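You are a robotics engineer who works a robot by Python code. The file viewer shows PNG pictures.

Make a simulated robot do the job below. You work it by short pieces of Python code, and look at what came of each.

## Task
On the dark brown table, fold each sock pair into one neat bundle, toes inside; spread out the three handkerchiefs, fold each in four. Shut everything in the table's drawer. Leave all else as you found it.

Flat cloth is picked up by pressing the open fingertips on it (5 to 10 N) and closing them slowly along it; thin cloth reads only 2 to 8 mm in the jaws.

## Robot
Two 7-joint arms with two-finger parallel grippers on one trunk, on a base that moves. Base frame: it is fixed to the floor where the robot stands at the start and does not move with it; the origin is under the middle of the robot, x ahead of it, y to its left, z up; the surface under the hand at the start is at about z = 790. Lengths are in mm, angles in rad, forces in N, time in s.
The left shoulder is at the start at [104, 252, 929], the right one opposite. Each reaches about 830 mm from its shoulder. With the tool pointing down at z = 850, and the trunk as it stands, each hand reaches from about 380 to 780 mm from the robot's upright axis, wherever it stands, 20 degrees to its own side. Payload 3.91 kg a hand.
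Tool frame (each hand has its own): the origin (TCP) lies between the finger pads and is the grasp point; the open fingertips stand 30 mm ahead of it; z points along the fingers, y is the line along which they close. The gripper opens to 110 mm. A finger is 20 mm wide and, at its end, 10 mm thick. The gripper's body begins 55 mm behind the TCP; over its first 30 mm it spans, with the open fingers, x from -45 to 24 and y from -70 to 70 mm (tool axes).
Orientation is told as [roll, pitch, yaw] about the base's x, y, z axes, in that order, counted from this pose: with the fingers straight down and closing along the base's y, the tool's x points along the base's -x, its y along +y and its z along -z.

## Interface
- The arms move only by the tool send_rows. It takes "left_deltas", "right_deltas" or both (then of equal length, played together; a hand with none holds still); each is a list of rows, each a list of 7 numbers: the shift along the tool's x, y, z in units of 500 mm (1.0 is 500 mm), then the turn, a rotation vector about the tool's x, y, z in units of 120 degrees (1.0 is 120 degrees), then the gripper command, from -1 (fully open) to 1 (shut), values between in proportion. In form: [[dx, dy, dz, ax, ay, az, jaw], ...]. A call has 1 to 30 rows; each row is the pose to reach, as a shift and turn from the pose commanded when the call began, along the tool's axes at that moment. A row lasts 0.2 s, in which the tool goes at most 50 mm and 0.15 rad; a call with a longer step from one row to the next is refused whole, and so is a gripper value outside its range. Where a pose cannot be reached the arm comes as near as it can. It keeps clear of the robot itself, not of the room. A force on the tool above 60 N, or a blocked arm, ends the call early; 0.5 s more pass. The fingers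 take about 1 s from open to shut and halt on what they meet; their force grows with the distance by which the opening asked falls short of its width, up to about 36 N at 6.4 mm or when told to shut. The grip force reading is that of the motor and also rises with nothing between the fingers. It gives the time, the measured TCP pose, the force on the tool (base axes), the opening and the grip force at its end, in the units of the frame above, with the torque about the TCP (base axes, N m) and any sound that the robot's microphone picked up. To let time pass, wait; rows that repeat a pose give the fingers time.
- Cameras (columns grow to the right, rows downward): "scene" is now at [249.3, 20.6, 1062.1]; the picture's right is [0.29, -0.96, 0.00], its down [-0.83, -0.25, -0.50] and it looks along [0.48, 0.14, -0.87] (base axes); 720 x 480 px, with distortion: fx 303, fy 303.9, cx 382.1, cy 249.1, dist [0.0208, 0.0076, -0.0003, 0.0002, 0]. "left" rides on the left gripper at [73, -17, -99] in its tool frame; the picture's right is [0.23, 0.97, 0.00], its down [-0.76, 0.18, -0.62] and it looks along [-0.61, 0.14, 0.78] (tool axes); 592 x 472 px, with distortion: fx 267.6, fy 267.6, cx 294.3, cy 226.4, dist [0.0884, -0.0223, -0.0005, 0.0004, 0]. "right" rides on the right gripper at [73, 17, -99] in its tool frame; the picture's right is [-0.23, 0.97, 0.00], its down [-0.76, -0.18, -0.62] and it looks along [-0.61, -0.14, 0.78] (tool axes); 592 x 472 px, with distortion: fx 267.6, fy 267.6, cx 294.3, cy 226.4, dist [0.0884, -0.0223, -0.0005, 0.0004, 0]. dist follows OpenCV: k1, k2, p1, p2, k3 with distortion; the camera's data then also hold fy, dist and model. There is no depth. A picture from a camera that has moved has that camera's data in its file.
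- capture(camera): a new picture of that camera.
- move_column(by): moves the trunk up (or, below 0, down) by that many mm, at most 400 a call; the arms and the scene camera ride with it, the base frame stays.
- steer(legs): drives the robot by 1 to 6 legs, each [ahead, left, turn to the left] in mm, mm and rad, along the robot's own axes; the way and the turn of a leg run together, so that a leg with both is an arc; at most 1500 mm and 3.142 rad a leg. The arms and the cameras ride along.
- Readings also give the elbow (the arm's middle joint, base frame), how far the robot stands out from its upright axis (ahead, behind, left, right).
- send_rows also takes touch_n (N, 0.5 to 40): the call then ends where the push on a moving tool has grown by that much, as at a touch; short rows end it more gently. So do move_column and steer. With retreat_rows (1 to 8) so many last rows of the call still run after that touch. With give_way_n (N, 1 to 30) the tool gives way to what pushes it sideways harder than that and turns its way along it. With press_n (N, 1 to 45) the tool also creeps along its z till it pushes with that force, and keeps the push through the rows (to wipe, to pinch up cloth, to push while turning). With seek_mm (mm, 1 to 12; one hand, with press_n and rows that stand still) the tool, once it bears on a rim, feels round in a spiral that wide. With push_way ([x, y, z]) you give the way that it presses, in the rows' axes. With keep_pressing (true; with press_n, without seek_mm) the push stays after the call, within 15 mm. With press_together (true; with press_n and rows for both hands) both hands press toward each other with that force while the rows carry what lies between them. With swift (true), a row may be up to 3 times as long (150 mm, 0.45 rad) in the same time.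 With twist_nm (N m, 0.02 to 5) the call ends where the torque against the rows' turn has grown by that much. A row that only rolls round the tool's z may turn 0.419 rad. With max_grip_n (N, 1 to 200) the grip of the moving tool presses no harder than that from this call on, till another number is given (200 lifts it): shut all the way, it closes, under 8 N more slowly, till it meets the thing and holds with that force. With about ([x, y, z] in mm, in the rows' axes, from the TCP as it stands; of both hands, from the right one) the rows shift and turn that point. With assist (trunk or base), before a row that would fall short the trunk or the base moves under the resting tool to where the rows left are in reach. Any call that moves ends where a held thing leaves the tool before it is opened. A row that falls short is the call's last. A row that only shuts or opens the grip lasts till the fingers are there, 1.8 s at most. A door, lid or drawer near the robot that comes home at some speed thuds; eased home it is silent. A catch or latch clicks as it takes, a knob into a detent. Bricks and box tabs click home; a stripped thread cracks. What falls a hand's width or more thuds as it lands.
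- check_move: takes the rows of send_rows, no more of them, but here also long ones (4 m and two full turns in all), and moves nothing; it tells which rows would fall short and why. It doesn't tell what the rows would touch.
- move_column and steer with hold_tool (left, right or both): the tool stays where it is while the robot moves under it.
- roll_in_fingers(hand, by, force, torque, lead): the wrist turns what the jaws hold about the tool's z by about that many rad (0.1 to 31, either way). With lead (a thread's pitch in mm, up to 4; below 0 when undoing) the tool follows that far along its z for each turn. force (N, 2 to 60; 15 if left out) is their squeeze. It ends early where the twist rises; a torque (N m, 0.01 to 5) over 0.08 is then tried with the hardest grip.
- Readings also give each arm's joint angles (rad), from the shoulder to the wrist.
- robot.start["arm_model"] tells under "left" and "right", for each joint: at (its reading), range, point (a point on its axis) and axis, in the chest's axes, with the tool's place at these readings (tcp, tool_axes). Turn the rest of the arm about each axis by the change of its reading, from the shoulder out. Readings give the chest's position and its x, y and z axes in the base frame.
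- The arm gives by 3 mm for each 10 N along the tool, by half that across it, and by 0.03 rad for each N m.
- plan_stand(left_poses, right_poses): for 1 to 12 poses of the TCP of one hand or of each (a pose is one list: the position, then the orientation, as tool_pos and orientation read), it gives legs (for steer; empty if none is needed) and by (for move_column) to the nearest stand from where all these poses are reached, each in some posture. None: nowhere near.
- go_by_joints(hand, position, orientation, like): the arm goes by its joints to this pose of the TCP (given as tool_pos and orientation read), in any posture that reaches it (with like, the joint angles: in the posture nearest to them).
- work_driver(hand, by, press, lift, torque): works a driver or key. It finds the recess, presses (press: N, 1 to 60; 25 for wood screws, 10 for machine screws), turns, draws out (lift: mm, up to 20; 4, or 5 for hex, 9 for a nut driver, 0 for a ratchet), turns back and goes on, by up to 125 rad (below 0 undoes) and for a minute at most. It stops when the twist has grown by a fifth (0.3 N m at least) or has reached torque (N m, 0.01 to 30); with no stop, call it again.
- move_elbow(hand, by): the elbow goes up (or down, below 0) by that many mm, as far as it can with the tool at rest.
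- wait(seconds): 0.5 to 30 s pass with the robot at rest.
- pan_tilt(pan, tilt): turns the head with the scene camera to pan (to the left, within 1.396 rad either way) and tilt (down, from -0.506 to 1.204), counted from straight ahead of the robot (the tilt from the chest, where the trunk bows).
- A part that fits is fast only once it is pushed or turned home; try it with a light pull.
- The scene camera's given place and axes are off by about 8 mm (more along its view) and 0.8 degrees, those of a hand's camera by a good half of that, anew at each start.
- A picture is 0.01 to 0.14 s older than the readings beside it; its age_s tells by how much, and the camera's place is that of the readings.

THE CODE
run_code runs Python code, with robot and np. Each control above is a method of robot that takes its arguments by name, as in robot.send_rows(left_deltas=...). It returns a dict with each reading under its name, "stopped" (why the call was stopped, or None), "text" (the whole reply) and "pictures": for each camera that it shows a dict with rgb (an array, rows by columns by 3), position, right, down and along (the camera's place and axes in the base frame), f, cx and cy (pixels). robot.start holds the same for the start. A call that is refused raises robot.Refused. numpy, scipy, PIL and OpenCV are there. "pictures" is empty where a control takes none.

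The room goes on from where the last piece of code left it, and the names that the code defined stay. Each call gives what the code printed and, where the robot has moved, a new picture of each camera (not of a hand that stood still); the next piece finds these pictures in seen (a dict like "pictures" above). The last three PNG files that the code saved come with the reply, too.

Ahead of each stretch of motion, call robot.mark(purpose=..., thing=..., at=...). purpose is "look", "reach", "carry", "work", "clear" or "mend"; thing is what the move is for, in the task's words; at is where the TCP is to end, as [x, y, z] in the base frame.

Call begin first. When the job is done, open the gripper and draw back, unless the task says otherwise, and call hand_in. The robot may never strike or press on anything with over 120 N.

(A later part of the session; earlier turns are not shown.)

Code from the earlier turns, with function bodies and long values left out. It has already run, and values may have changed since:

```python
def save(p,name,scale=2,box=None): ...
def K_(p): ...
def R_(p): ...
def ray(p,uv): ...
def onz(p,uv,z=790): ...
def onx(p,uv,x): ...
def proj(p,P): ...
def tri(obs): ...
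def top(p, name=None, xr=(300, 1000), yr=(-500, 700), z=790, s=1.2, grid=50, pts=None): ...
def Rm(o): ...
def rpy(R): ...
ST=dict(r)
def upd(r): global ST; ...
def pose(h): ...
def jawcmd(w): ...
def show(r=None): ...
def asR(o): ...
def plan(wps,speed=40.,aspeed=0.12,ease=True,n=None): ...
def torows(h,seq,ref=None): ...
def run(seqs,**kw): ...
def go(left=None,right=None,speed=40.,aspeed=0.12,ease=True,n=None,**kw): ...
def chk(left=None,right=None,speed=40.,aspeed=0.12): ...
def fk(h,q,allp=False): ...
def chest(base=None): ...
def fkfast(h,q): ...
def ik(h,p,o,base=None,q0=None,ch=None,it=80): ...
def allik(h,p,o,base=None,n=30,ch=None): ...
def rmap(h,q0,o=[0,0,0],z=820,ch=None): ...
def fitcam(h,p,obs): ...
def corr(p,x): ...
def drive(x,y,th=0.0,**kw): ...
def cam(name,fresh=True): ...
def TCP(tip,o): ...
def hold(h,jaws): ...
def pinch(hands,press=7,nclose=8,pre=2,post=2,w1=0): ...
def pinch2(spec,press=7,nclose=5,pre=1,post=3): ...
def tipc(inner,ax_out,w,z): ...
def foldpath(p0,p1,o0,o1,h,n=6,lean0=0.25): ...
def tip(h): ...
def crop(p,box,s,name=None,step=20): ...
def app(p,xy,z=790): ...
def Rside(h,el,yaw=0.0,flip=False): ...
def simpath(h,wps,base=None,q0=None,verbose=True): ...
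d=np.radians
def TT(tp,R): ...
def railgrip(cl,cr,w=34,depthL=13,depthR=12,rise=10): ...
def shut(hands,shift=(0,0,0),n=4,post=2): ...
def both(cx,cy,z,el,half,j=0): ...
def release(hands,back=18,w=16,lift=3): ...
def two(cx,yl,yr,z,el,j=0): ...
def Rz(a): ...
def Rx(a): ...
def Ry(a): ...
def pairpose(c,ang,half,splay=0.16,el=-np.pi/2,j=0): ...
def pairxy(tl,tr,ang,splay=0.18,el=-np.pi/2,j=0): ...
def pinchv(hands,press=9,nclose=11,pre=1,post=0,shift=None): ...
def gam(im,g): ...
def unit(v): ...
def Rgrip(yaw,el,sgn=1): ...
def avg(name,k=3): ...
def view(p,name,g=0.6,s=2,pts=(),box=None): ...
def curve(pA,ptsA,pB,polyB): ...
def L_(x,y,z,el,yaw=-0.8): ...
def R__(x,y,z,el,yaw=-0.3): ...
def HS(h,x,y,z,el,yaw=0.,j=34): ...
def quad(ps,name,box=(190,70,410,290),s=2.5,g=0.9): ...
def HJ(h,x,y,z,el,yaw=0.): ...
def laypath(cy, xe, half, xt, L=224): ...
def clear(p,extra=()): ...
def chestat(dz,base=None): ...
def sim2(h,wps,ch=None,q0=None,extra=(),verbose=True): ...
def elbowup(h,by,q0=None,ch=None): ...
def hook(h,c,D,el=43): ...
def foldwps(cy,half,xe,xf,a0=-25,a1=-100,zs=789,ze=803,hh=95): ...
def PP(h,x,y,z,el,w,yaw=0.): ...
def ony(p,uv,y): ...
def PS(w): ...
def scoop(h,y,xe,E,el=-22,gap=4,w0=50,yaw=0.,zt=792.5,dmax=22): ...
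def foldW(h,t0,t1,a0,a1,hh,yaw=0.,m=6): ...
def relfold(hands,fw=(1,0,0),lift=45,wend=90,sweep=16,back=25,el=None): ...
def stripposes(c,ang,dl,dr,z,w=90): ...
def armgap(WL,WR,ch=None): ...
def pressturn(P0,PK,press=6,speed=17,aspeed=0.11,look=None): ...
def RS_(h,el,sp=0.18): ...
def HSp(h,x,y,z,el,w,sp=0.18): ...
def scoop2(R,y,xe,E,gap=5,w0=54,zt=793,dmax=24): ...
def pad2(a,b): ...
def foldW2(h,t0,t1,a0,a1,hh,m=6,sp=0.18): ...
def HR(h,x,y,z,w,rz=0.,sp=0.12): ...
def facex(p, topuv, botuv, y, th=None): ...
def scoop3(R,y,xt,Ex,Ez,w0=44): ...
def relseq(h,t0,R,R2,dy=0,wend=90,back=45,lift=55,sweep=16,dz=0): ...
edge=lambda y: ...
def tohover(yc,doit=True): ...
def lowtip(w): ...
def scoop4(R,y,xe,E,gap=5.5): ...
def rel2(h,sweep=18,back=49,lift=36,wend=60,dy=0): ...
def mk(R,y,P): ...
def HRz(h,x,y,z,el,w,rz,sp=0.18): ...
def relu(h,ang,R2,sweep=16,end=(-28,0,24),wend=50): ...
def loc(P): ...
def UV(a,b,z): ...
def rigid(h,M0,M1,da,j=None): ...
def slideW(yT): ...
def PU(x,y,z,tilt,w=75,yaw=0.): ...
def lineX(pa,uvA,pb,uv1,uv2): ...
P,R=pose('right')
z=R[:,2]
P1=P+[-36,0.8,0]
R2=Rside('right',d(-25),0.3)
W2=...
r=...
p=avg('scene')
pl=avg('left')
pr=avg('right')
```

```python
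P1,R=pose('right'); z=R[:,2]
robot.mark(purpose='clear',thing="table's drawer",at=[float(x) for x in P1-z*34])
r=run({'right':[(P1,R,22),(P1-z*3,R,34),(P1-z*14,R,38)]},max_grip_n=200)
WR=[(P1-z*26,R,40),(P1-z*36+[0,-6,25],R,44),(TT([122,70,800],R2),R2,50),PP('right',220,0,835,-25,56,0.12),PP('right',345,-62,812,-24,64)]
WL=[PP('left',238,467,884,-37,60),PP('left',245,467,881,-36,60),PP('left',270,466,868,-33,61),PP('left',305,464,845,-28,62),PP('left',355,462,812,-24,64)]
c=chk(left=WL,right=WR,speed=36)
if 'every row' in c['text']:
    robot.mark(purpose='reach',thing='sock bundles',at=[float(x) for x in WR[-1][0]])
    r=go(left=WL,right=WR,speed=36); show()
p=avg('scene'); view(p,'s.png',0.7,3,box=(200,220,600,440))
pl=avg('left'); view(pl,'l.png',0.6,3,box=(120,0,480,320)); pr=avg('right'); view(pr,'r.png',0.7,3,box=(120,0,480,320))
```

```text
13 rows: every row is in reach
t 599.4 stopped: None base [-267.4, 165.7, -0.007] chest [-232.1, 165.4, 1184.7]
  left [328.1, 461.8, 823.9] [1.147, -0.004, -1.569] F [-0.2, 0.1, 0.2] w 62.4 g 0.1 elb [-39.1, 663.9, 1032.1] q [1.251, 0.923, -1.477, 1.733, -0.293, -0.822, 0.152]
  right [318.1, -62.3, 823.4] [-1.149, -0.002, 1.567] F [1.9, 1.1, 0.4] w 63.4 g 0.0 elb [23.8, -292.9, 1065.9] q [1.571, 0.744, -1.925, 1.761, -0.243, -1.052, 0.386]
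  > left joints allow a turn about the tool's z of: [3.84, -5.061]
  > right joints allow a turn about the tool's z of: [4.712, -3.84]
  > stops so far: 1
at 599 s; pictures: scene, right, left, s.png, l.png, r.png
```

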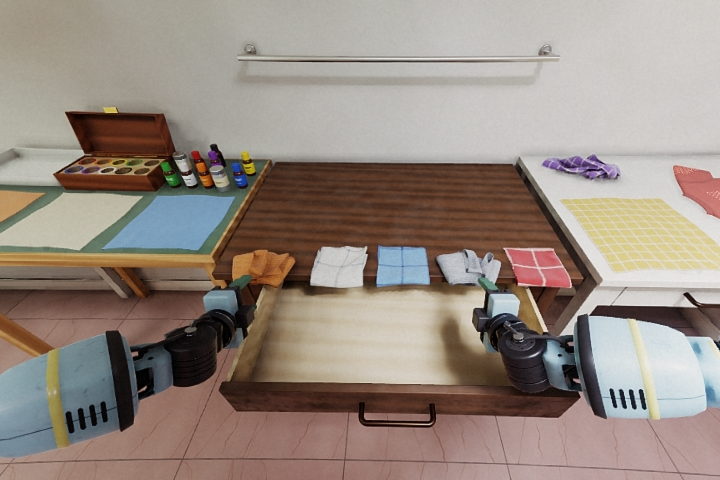

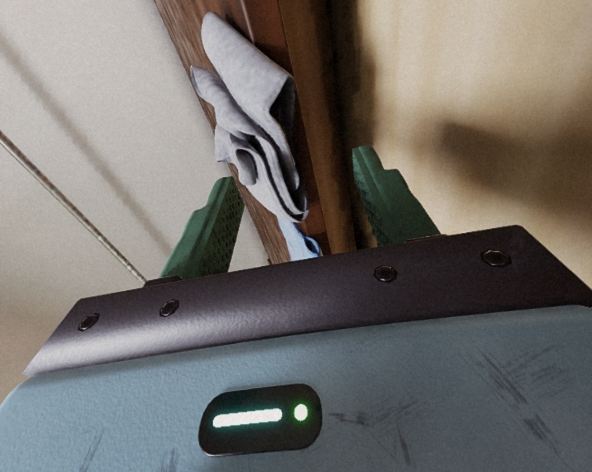

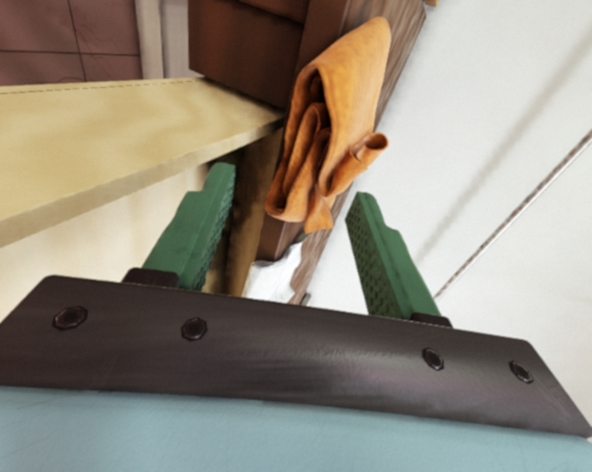

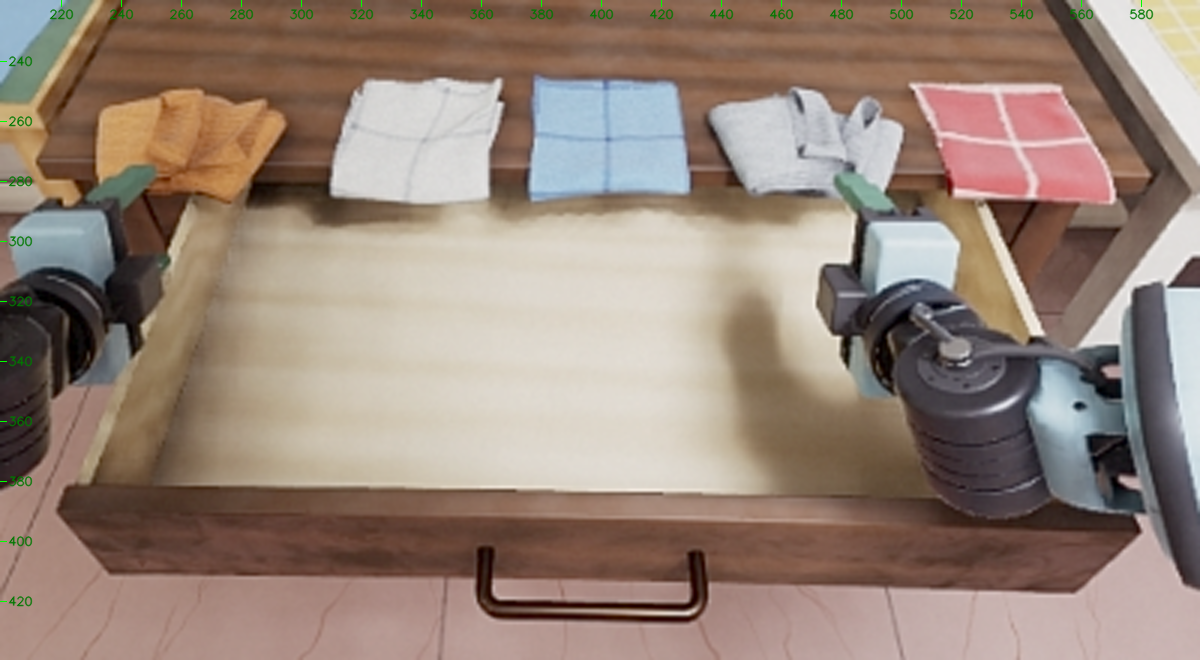

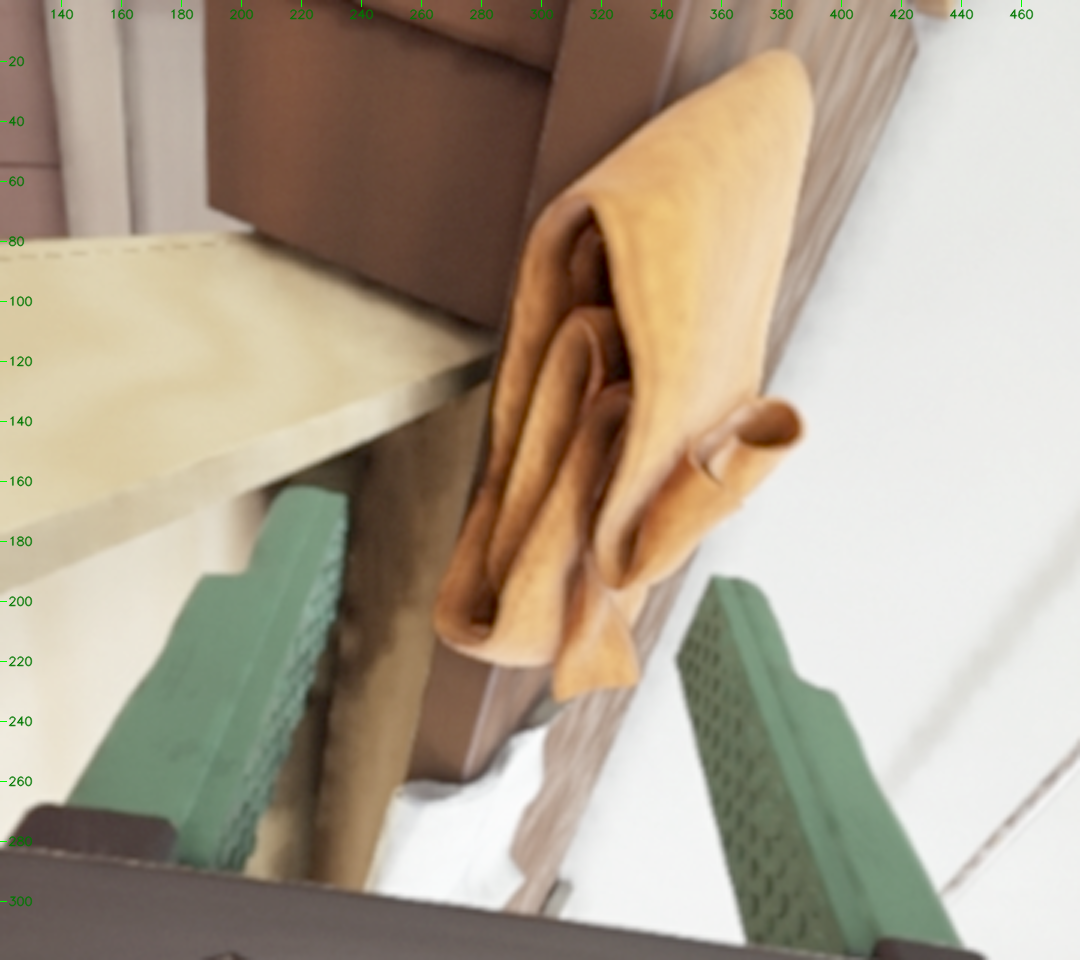

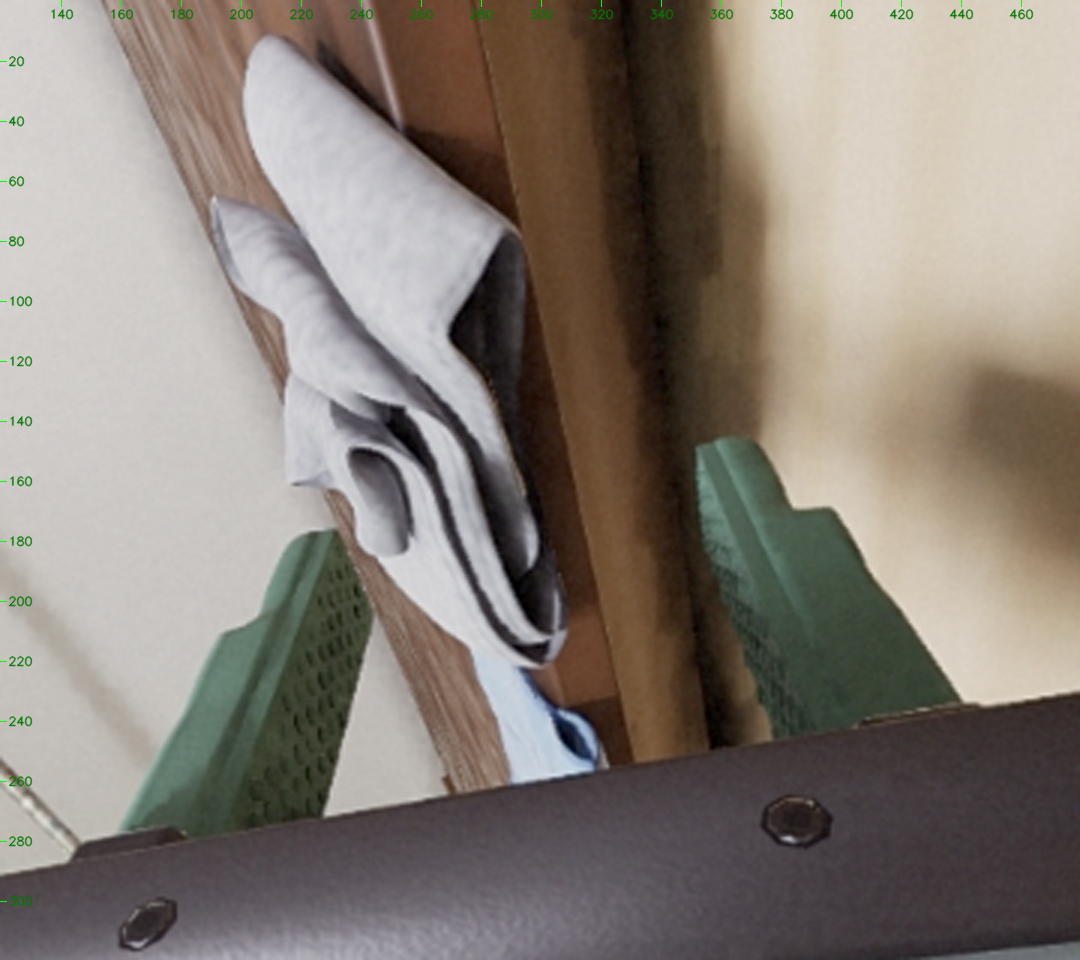

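```python
print('back wall',[onz(pr,uv,668).round(0) for uv in [(330,40),(340,140),(354,240)]],[onz(pl,uv,668).round(0) for uv in [(231,220),(225,280)]])
print('back wall line via scene', )
for nm,uv in [('fold L top',(316,66)),('bottom',(287,120)),('bottom',(283,150)),('bottom',(275,175)),('bottom R',(265,205)),('toe1 tip',(316,105)),('toe2 tip',(326,128)),('top',(331,135)),('top',(322,165)),('curl',(322,193)),('curl top',(350,150)),('cuff',(305,232))]:
    print('O',nm,onx(pl,uv,393).round(0),onx(pl,uv,403).round(0))
for nm,uv in [('fold R',(288,76)),('bottom',(294,130)),('bottom',(301,175)),('bottom L',(308,205)),('toe tip',(296,187)),('cuff1',(265,135)),('top',(262,165)),('top',(275,200)),('curl',(238,150)),('curl2',(252,184))]:
    print('G',nm,onx(pr,uv,383).round(0),onx(pr,uv,395).round(0))
top(p,'t2.png',(340,560),(-200,600),805,1.8)
```

```text
back wall [array([545., -92., 668.]), array([550.,  24., 668.]), array([548., 217., 668.])] [array([537., 258., 668.]), array([540., 105., 668.])]
back wall line via scene
O fold L top [393. 515. 794.] [403. 514. 791.]
O bottom [393. 485. 785.] [403. 482. 781.]
O bottom [393. 467. 786.] [403. 462. 782.]
O bottom [393. 448. 784.] [403. 442. 780.]
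O bottom R [393. 421. 781.] [403. 413. 777.]
O toe1 tip [393. 498. 800.] [403. 496. 797.]
O toe2 tip [393. 489. 809.] [403. 486. 807.]
O top [393. 486. 813.] [403. 483. 811.]
O top [393. 467. 813.] [403. 463. 811.]
O curl [393. 449. 819.] [403. 444. 817.]
O curl top [393. 482. 826.] [403. 479. 825.]
O cuff [393. 414. 817.] [403. 406. 815.]
G fold R [ 383. -102.  787.] [ 395. -100.  783.]
G bottom [383. -73. 791.] [395. -69. 787.]
G bottom [383. -42. 794.] [395. -35. 790.]
G bottom L [383. -15. 794.] [395.  -7. 790.]
G toe tip [383. -34. 800.] [395. -27. 796.]
G cuff1 [383. -77. 810.] [395. -73. 807.]
G top [383. -60. 818.] [395. -54. 816.]
G top [383. -32. 817.] [395. -24. 815.]
G curl [383. -74. 829.] [395. -70. 828.]
G curl2 [383. -50. 829.] [395. -44. 827.]
at 599 s; pictures: t2.png
```

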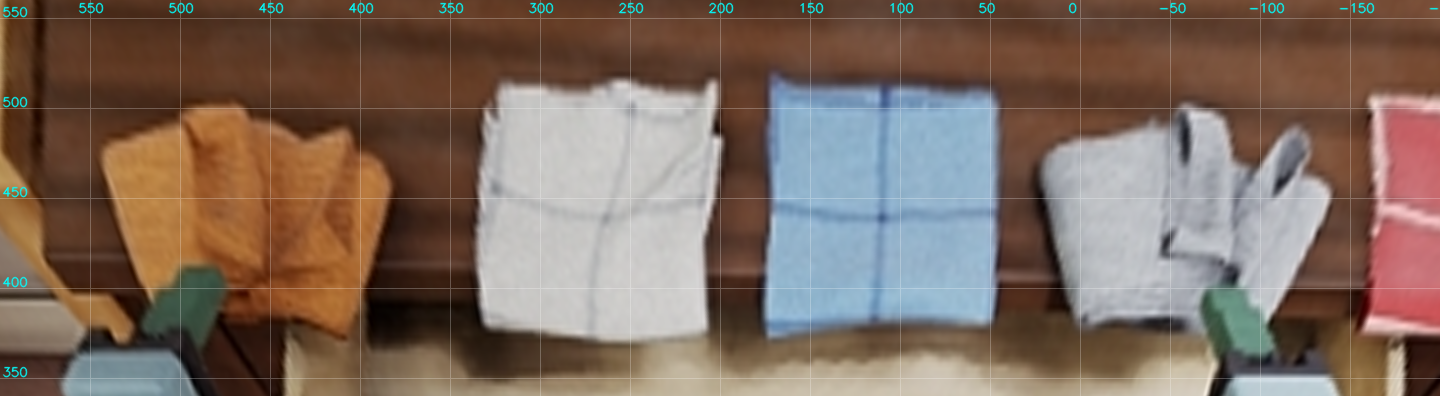

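```python
RL=Rside('left',d(-22)); RR=Rside('right',d(-22))
a=mk(RL,467,[(362,776,66),(385,772,68),(405,770.5,69),(417.5,771,68),(418,777,62),(418,783,53),(418,788,42)])+[(TT([423,467,804],RL),RL,28),(TT([421,467,801.5],RL),RL,14),(TT([420.5,467,801],RL),RL,0)]
b=mk(RR,-55,[(352,779,66),(375,777,67),(395,776,68),(406.3,777,67),(406.8,782,61),(406.8,787,52),(406.8,790,42)])+[(TT([412,-55,805],RR),RR,28),(TT([409.8,-55,802],RR),RR,14),(TT([409.3,-55,801],RR),RR,0)]
for u_,v_ in zip(a,b): print(lowtip(u_),lowtip(v_))
robot.mark(purpose='reach',thing='sock bundles',at=[float(x) for x in a[-1][0]])
r=run({'left':a[:5],'right':b[:5]},touch_n=7); print(r['stopped'],tip('left'),tip('right'),ST['left_force'],ST['right_force'])
if not r['stopped']:
    r=run({'left':a[5:]+[a[-1]]*3,'right':b[5:]+[b[-1]]*3},max_grip_n=20)
show()
p=avg('scene'); view(p,'s.png',0.7,3,box=(200,220,600,440))
pl=avg('left'); view(pl,'l.png',0.6,3,box=(120,0,480,320)); pr=avg('right'); view(pr,'r.png',0.7,3,box=(120,0,480,320))
```

```text
(array([362., 467., 776.]), array([386.7, 467. , 837.2]), 66) (array([352., -55., 779.]), array([376.7, -55. , 840.2]), 66)
(array([385., 467., 772.]), array([410.5, 467. , 835. ]), 68) (array([375., -55., 777.]), array([400.1, -55. , 839.1]), 67)
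(array([405. , 467. , 770.5]), array([430.8, 467. , 834.5]), 69) (array([395., -55., 776.]), array([420.5, -55. , 839. ]), 68)
(array([417.5, 467. , 771. ]), array([443., 467., 834.]), 68) (array([406.3, -55. , 777. ]), array([431.4, -55. , 839.1]), 67)
(array([418., 467., 777.]), array([441.2, 467. , 834.5]), 62) (array([406.8, -55. , 782. ]), array([429.7, -55. , 838.6]), 61)
(array([418., 467., 783.]), array([437.9, 467. , 832.1]), 53) (array([406.8, -55. , 787. ]), array([426.3, -55. , 835.2]), 52)
(array([418., 467., 788.]), array([433.7, 467. , 826.9]), 42) (array([406.8, -55. , 790. ]), array([422.5, -55. , 828.9]), 42)
(array([417.8, 467. , 791. ]), array([428.2, 467. , 817. ]), 28) (array([406.8, -55. , 792. ]), array([417.2, -55. , 818. ]), 28)
(array([418.4, 467. , 795. ]), array([423.6, 467. , 808. ]), 14) (array([407.2, -55. , 795.5]), array([412.4, -55. , 808.5]), 14)
(array([420.5, 467. , 801. ]), array([420.5, 467. , 801. ]), 0) (array([409.3, -55. , 801. ]), array([409.3, -55. , 801. ]), 0)
None [429.12 466.94 806.47] [417.92 -53.91 810.67] [-0.2, 0.3, 0.2] [1.9, 1.4, 0.5]
t 605.7 stopped: None base [-267.4, 165.7, -0.007] chest [-232.1, 165.5, 1184.5]
  left [393.3, 467.5, 812.6] [1.194, 0.002, -1.569] F [1.3, -0.1, 3.2] w 14.3 g 12.7 elb [-6.9, 629.2, 1019.0] q [1.292, 0.78, -1.457, 1.431, -0.354, -0.668, 0.202]
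  right [382.1, -55.4, 813.2] [-1.192, 0.002, 1.567] F [2.9, 1.3, 3.6] w 12.0 g 13.9 elb [45.0, -255.9, 1054.1] q [1.557, 0.613, -1.881, 1.478, -0.264, -0.911, 0.421]
  > left joints allow a turn about the tool's z of: [4.014, -5.236]
  > right joints allow a turn about the tool's z of: [4.712, -3.84]
  > stops so far: 1
at 606 s; pictures: scene, right, left, s.png, l.png, r.png
```

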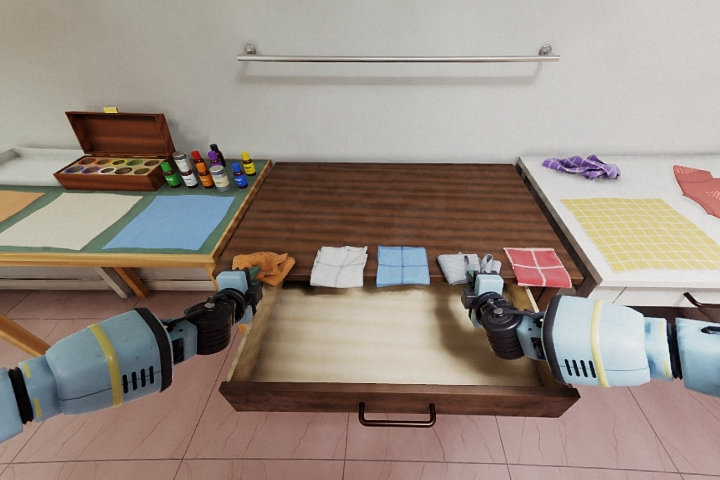

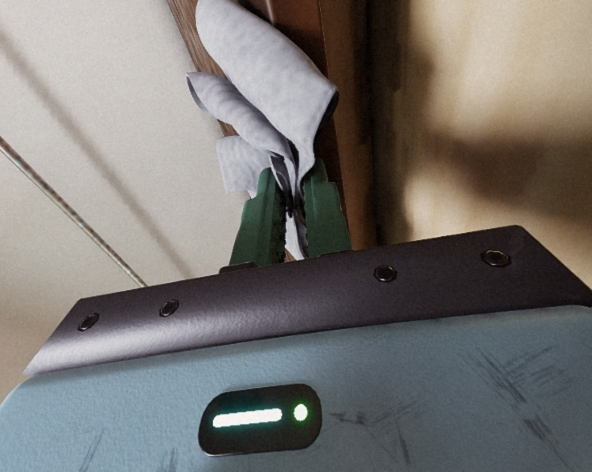

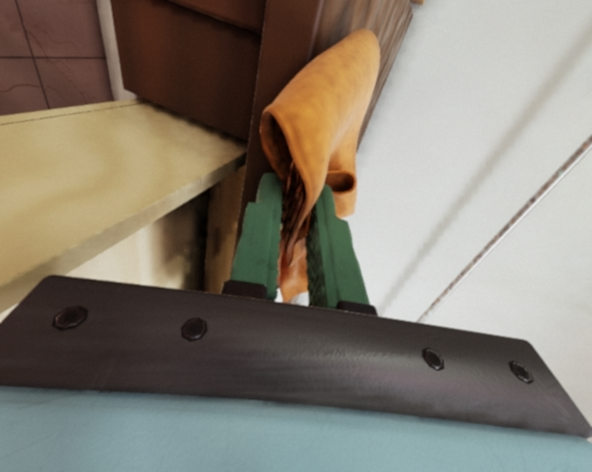

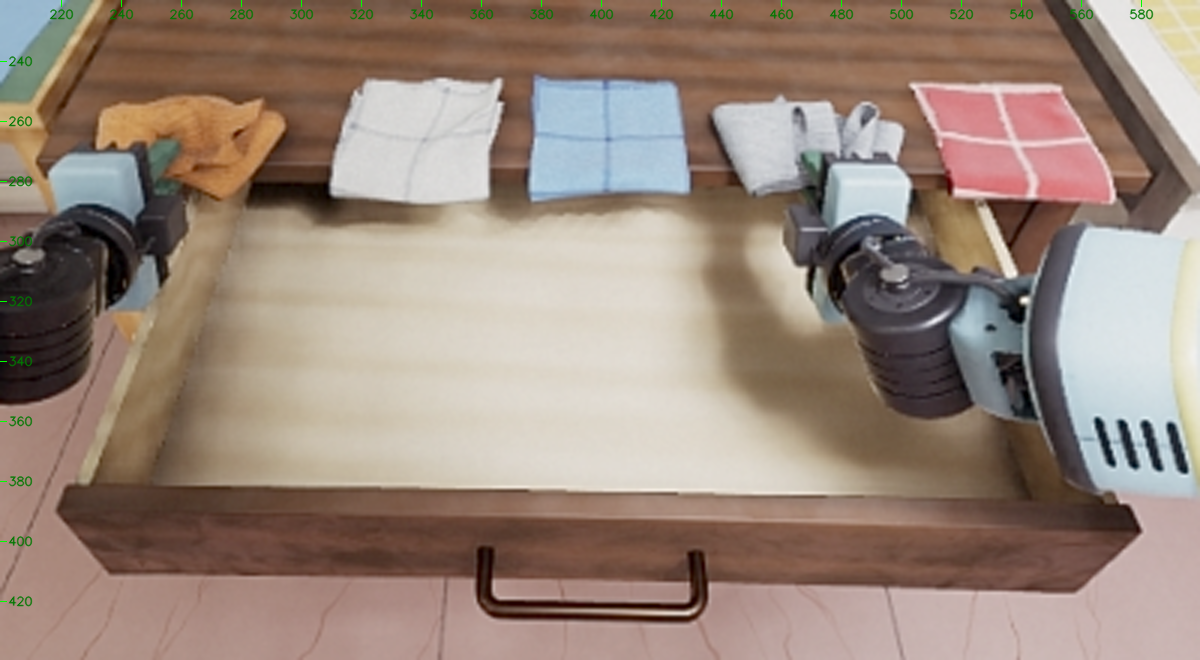

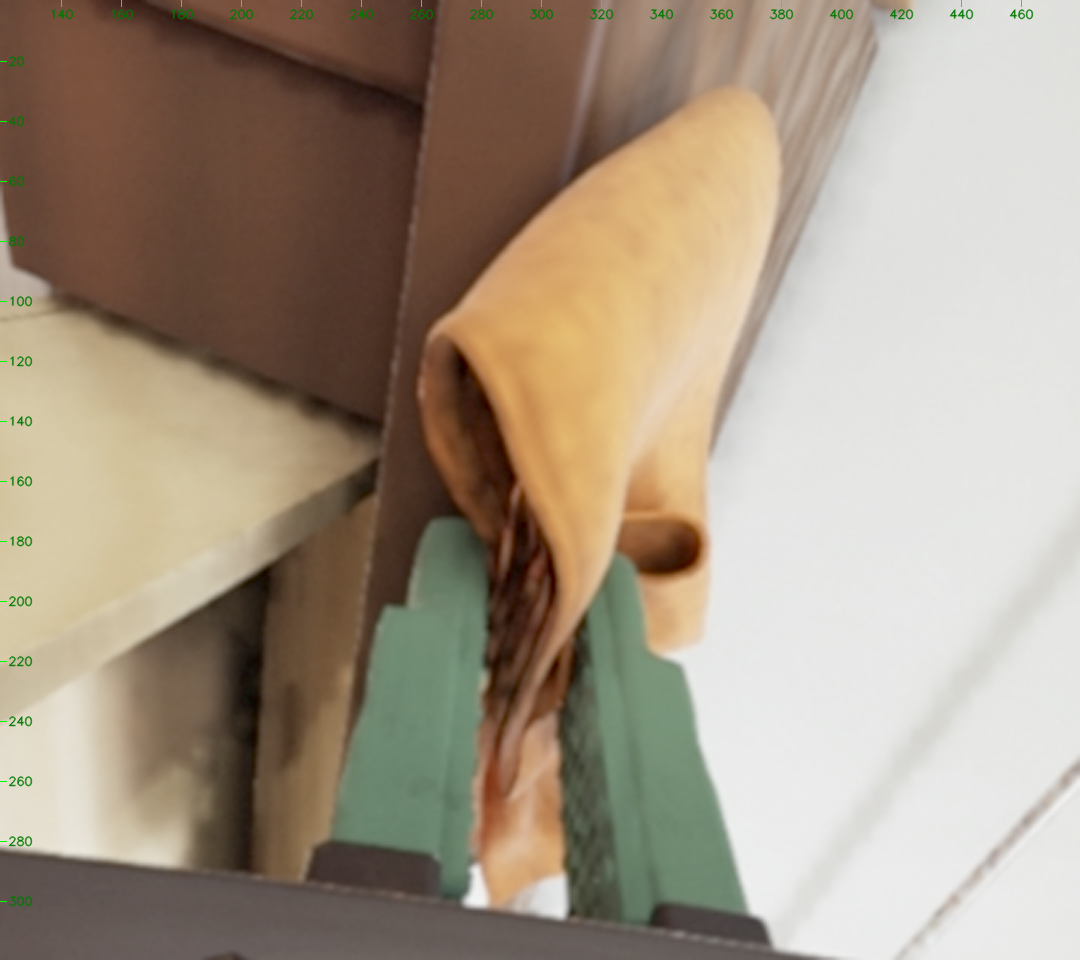

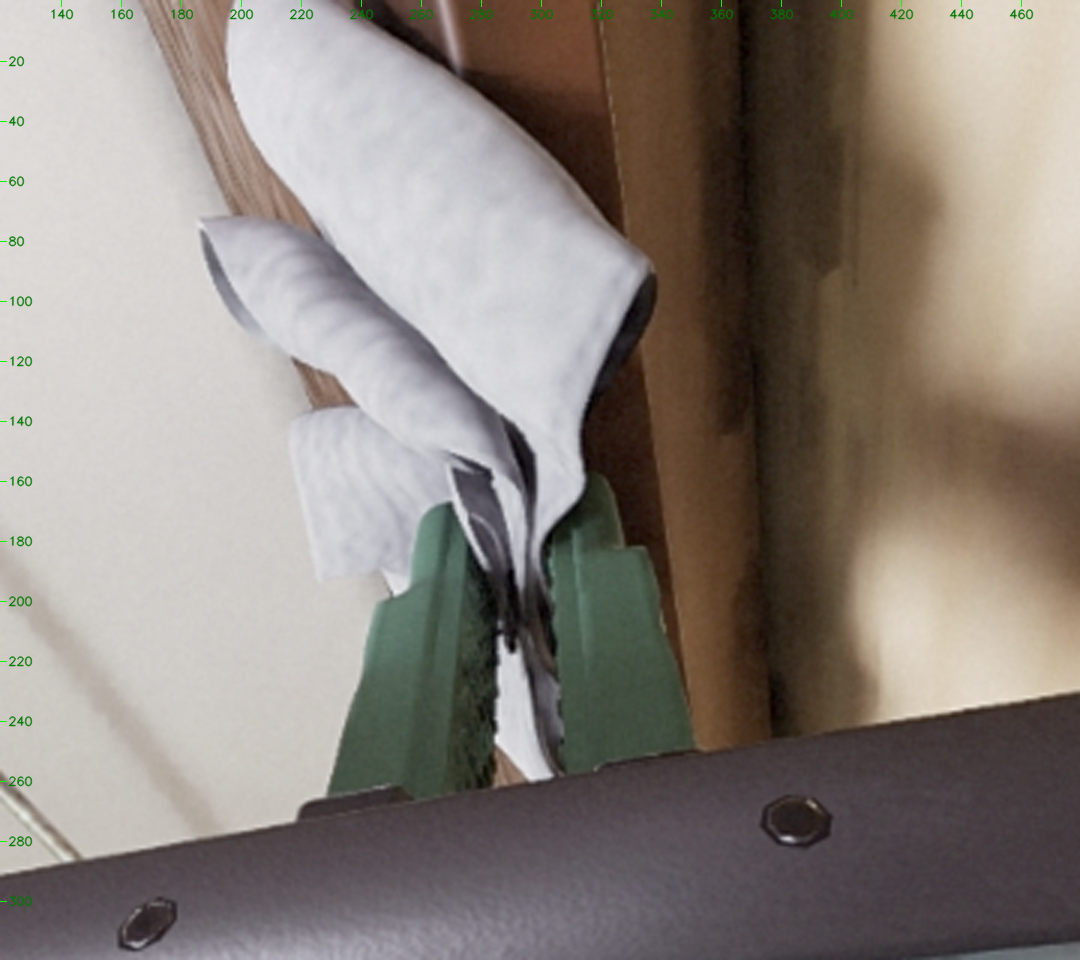

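```python
WL=[PP('left',408,467,815,-22,0),PP('left',355,464,836,-22,0),PP('left',300,440,845,-24,0),PP('left',288,385,838,-27,0),PP('left',295,360,812,-30,0)]
WR=[PP('right',398,-55,814,-22,0),PP('right',345,-56,830,-22,0),PP('right',295,-66,836,-24,0),PP('right',285,-92,830,-27,0),PP('right',292,-105,812,-30,0)]
print(sim2('left',WL,verbose=False)[1:],sim2('right',WR,verbose=False)[1:])
c=chk(left=WL,right=WR,speed=20)
if 'every row' in c['text']:
    robot.mark(purpose='carry',thing='sock bundles',at=[float(x) for x in WL[-1][0]])
    r=go(left=WL,right=WR,speed=20); show()
p=avg('scene'); view(p,'s.png',0.7,3,box=(200,220,600,440))
pl=avg('left'); view(pl,'l.png',0.6,2); pr=avg('right'); view(pr,'r.png',0.7,2)
```

```text
(0.28232737780381306, np.float64(485.6927326970186), np.float64(236.058249455269)) (0.29119065510626824, np.float64(413.92662021578536), np.float64(244.62651940215682))
14 rows: every row is in reach
t 609.2 stopped: None base [-267.4, 165.7, -0.007] chest [-231.7, 165.5, 1184.8]
  left [268.0, 360.2, 827.0] [1.045, 0.002, -1.573] F [0.1, 0.0, -0.3] w 12.8 g 19.5 elb [-16.0, 631.2, 1011.1] q [1.255, 0.787, -1.532, 1.95, -0.169, -1.166, 0.042]
  right [265.7, -105.4, 826.0] [-1.046, -0.003, 1.574] F [1.6, 1.3, 0.1] w 11.1 g 18.0 elb [-13.8, -339.1, 1088.9] q [1.607, 0.932, -1.979, 1.958, -0.19, -1.025, 0.339]
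  > left joints allow a turn about the tool's z of: [3.84, -4.363]
  > right joints allow a turn about the tool's z of: [4.712, -3.665]
  > stops so far: 1
at 610 s; pictures: scene, right, left, s.png, l.png, r.png
```

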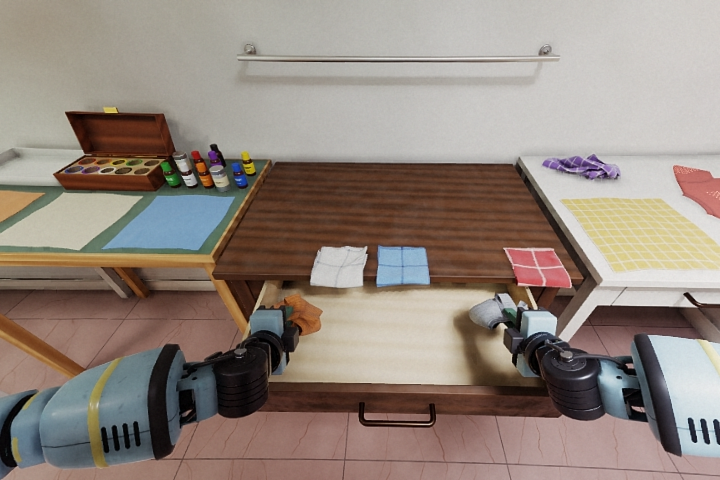

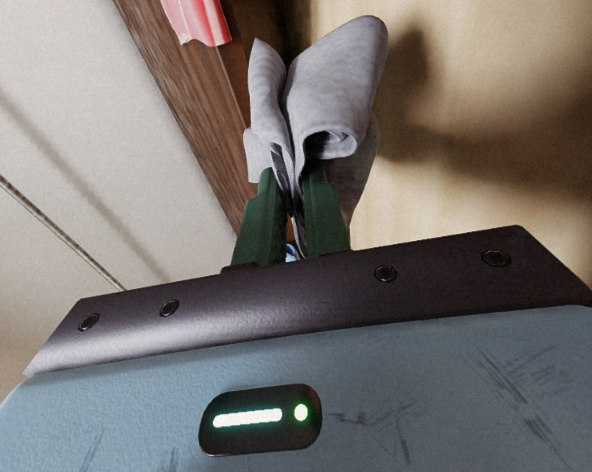

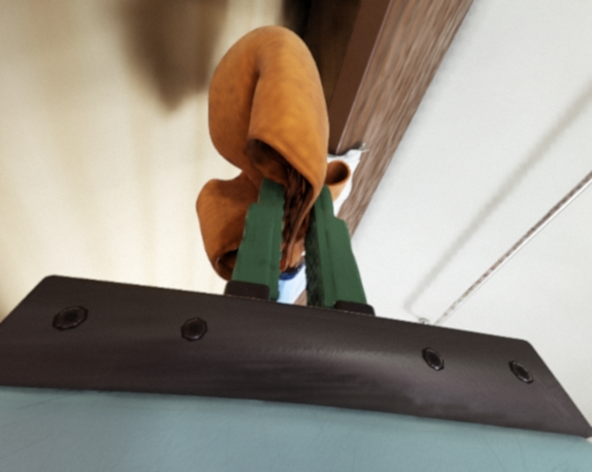

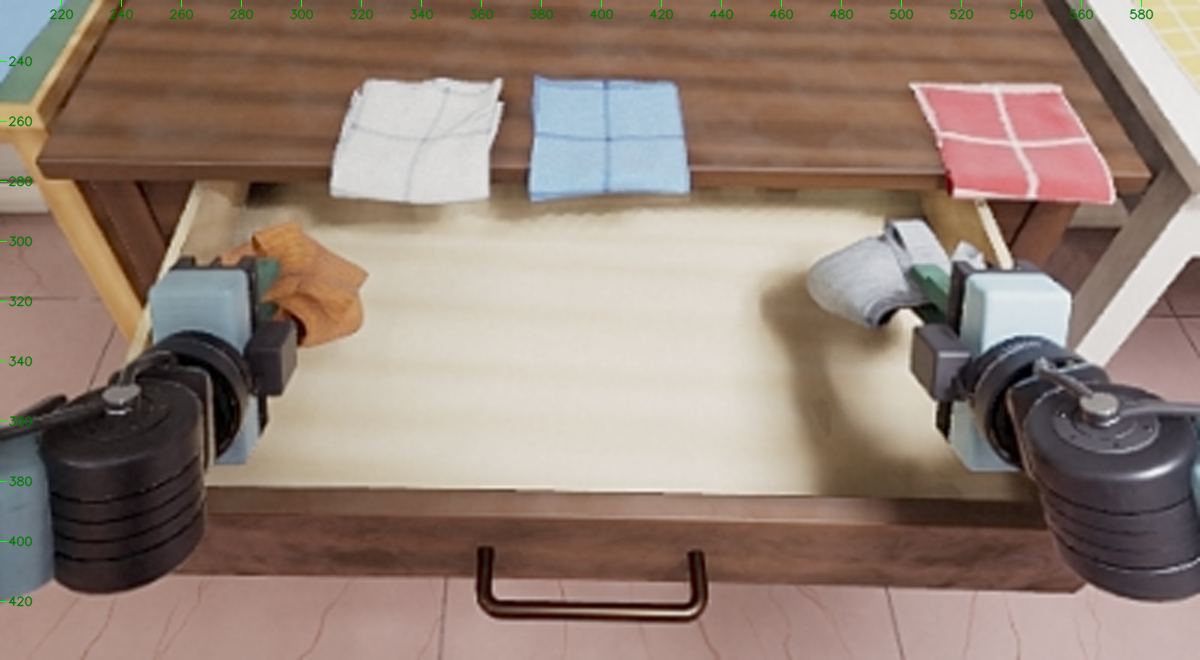

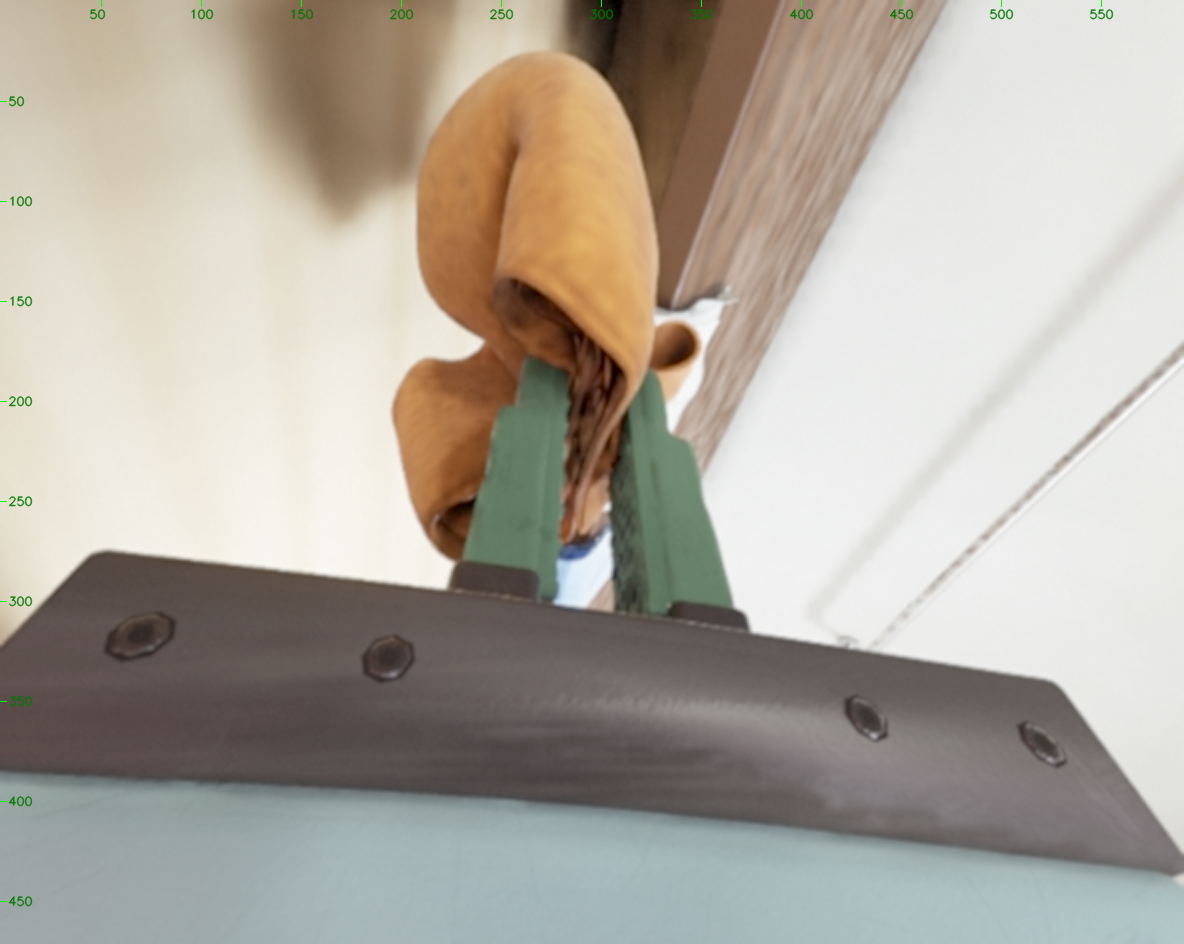

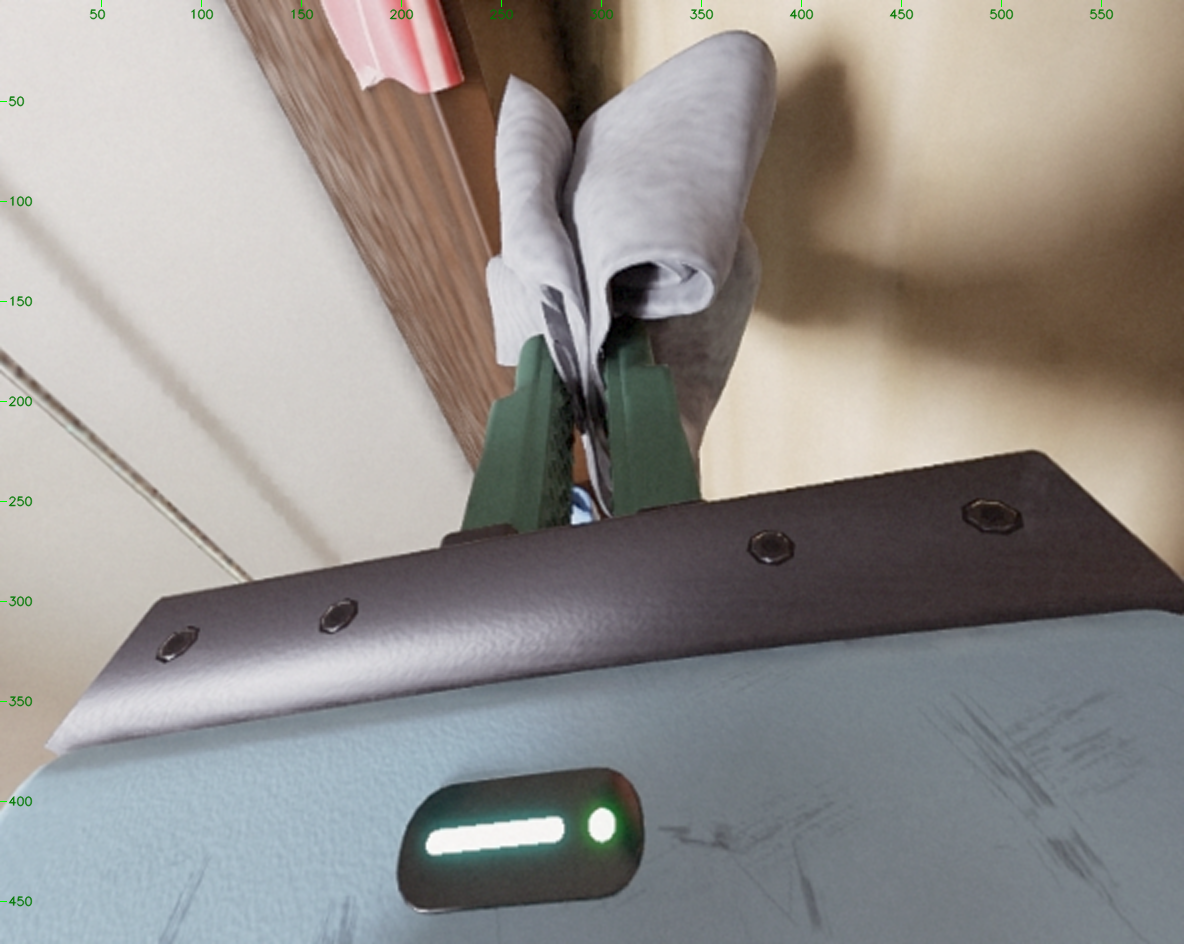

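```python
WL=[PP('left',338,358,775,-32,0),PP('left',378,358,741,-34,0)]; WR=[PP('right',332,-106,775,-32,0),PP('right',370,-106,741,-34,0)]
WL2=[PP('left',376,358,715,-37,0),PP('left',370,358,694,-40,0),PP('left',370,358,677,-42,0)]; WR2=[PP('right',368,-106,715,-37,0),PP('right',362,-106,694,-40,0),PP('right',362,-106,677,-42,0)]
sim2('left',WL+WL2); sim2('right',WR+WR2)
c=chk(left=WL+WL2,right=WR+WR2,speed=20)
if 'every row' in c['text']:
    robot.mark(purpose='carry',thing='sock bundles',at=[float(x) for x in WL2[-1][0]])
    r=go(left=WL+WL2[:1],right=WR+WR2[:1],speed=18); print(r['stopped'],ST['left_force'],ST['right_force'])
    if not r['stopped']: r=go(left=WL2[1:],right=WR2[1:],speed=5,touch_n=4)
    show(); print(tip('left'),tip('right'))
p=avg('scene'); view(p,'s.png',0.7,3,box=(200,220,600,440))
pl=avg('left'); view(pl,'l.png',0.6,2); pr=avg('right'); view(pr,'r.png',0.7,2)
```

```text
left [313. 358. 791.] err 0.0 dq 0.08 q [ 1.27  0.69 -1.53  1.71 -0.13 -1.03  0.04] elb [   2.  605. 1001.] wr [151. 358. 892.] clr elb 464 fore 282
   left [353. 358. 758.] err 0.0 dq 0.09 q [ 1.29  0.59 -1.54  1.46 -0.08 -0.88  0.03] elb [ 19. 575. 994.] wr [196. 358. 864.] clr elb 445 fore 231
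   left [352. 358. 733.] err 0.3 dq 0.04 q [ 1.28  0.55 -1.55  1.39 -0.04 -0.84  0.01] elb [ 20. 566. 988.] wr [200. 358. 847.] clr elb 441 fore 222
   left [347. 358. 713.] err 0.2 dq 0.03 q [ 1.27  0.53 -1.56  1.34  0.01 -0.81 -0.01] elb [ 21. 560. 984.] wr [201. 358. 836.] clr elb 439 fore 218
   left [348. 358. 697.] err 0.0 dq 0.07 q [ 1.27  0.51 -1.58  1.27  0.05 -0.77 -0.03] elb [ 23. 551. 981.] wr [206. 358. 824.] clr elb 435 fore 211
   right [ 307. -106.  791.] err 0.0 dq 0.08 q [ 1.59  0.82 -1.97  1.74 -0.15 -0.91  0.36] elb [   9. -313. 1075.] wr [ 145. -106.  892.] clr elb 442 fore 288
   right [ 345. -106.  758.] err 0.0 dq 0.08 q [ 1.56  0.71 -1.97  1.5  -0.11 -0.77  0.37] elb [  28. -284. 1060.] wr [ 188. -106.  864.] clr elb 421 fore 239
   right [ 344. -106.  733.] err 0.3 dq 0.04 q [ 1.54  0.67 -1.98  1.42 -0.07 -0.72  0.37] elb [  32. -273. 1051.] wr [ 192. -106.  847.] clr elb 415 fore 230
   right [ 339. -106.  713.] err 0.3 dq 0.03 q [ 1.53  0.65 -2.    1.38 -0.02 -0.69  0.35] elb [  34. -267. 1046.] wr [ 193. -106.  836.] clr elb 411 fore 226
   right [ 340. -106.  697.] err 0.0 dq 0.06 q [ 1.51  0.61 -2.01  1.31  0.02 -0.64  0.34] elb [  38. -257. 1040.] wr [ 198. -106.  824.] clr elb 407 fore 219
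10 rows: every row is in reach
None [0.2, 0.1, 0.2] [2.0, 0.7, 0.6]
t 614.8 stopped: stopped in row 8 (right hand): the force on the tool changed by as much as was asked; the commanded pose now lies on the row's line, as far along as the tool got base [-267.4, 165.7, -0.007] chest [-232.1, 165.6, 1185.0]
  left [346.6, 358.0, 705.8] [0.853, -0.002, -1.572] F [-0.4, 0.2, 2.1] w 12.8 g 20.5 elb [20.0, 556.0, 981.0] q [1.258, 0.522, -1.552, 1.309, 0.03, -0.789, -0.035]
  right [339.6, -106.4, 707.0] [-0.852, 0.002, 1.569] F [1.8, 0.8, 1.5] w 11.1 g 18.3 elb [34.0, -264.1, 1041.0] q [1.508, 0.637, -1.979, 1.349, 0.016, -0.667, 0.309]
  > left joints allow a turn about the tool's z of: [3.84, -4.189]
  > right joints allow a turn about the tool's z of: [5.061, -3.84]
  > stops so far: 1
  > stopped in row 8 (right hand): the force on the tool changed by as much as was asked; the commanded pose now lies on the row's line, as far along as the tool got
[369.2  357.93 686.07] [ 362.18 -106.48  687.25]
at 615 s; pictures: scene, right, left, s.png, l.png, r.png
```

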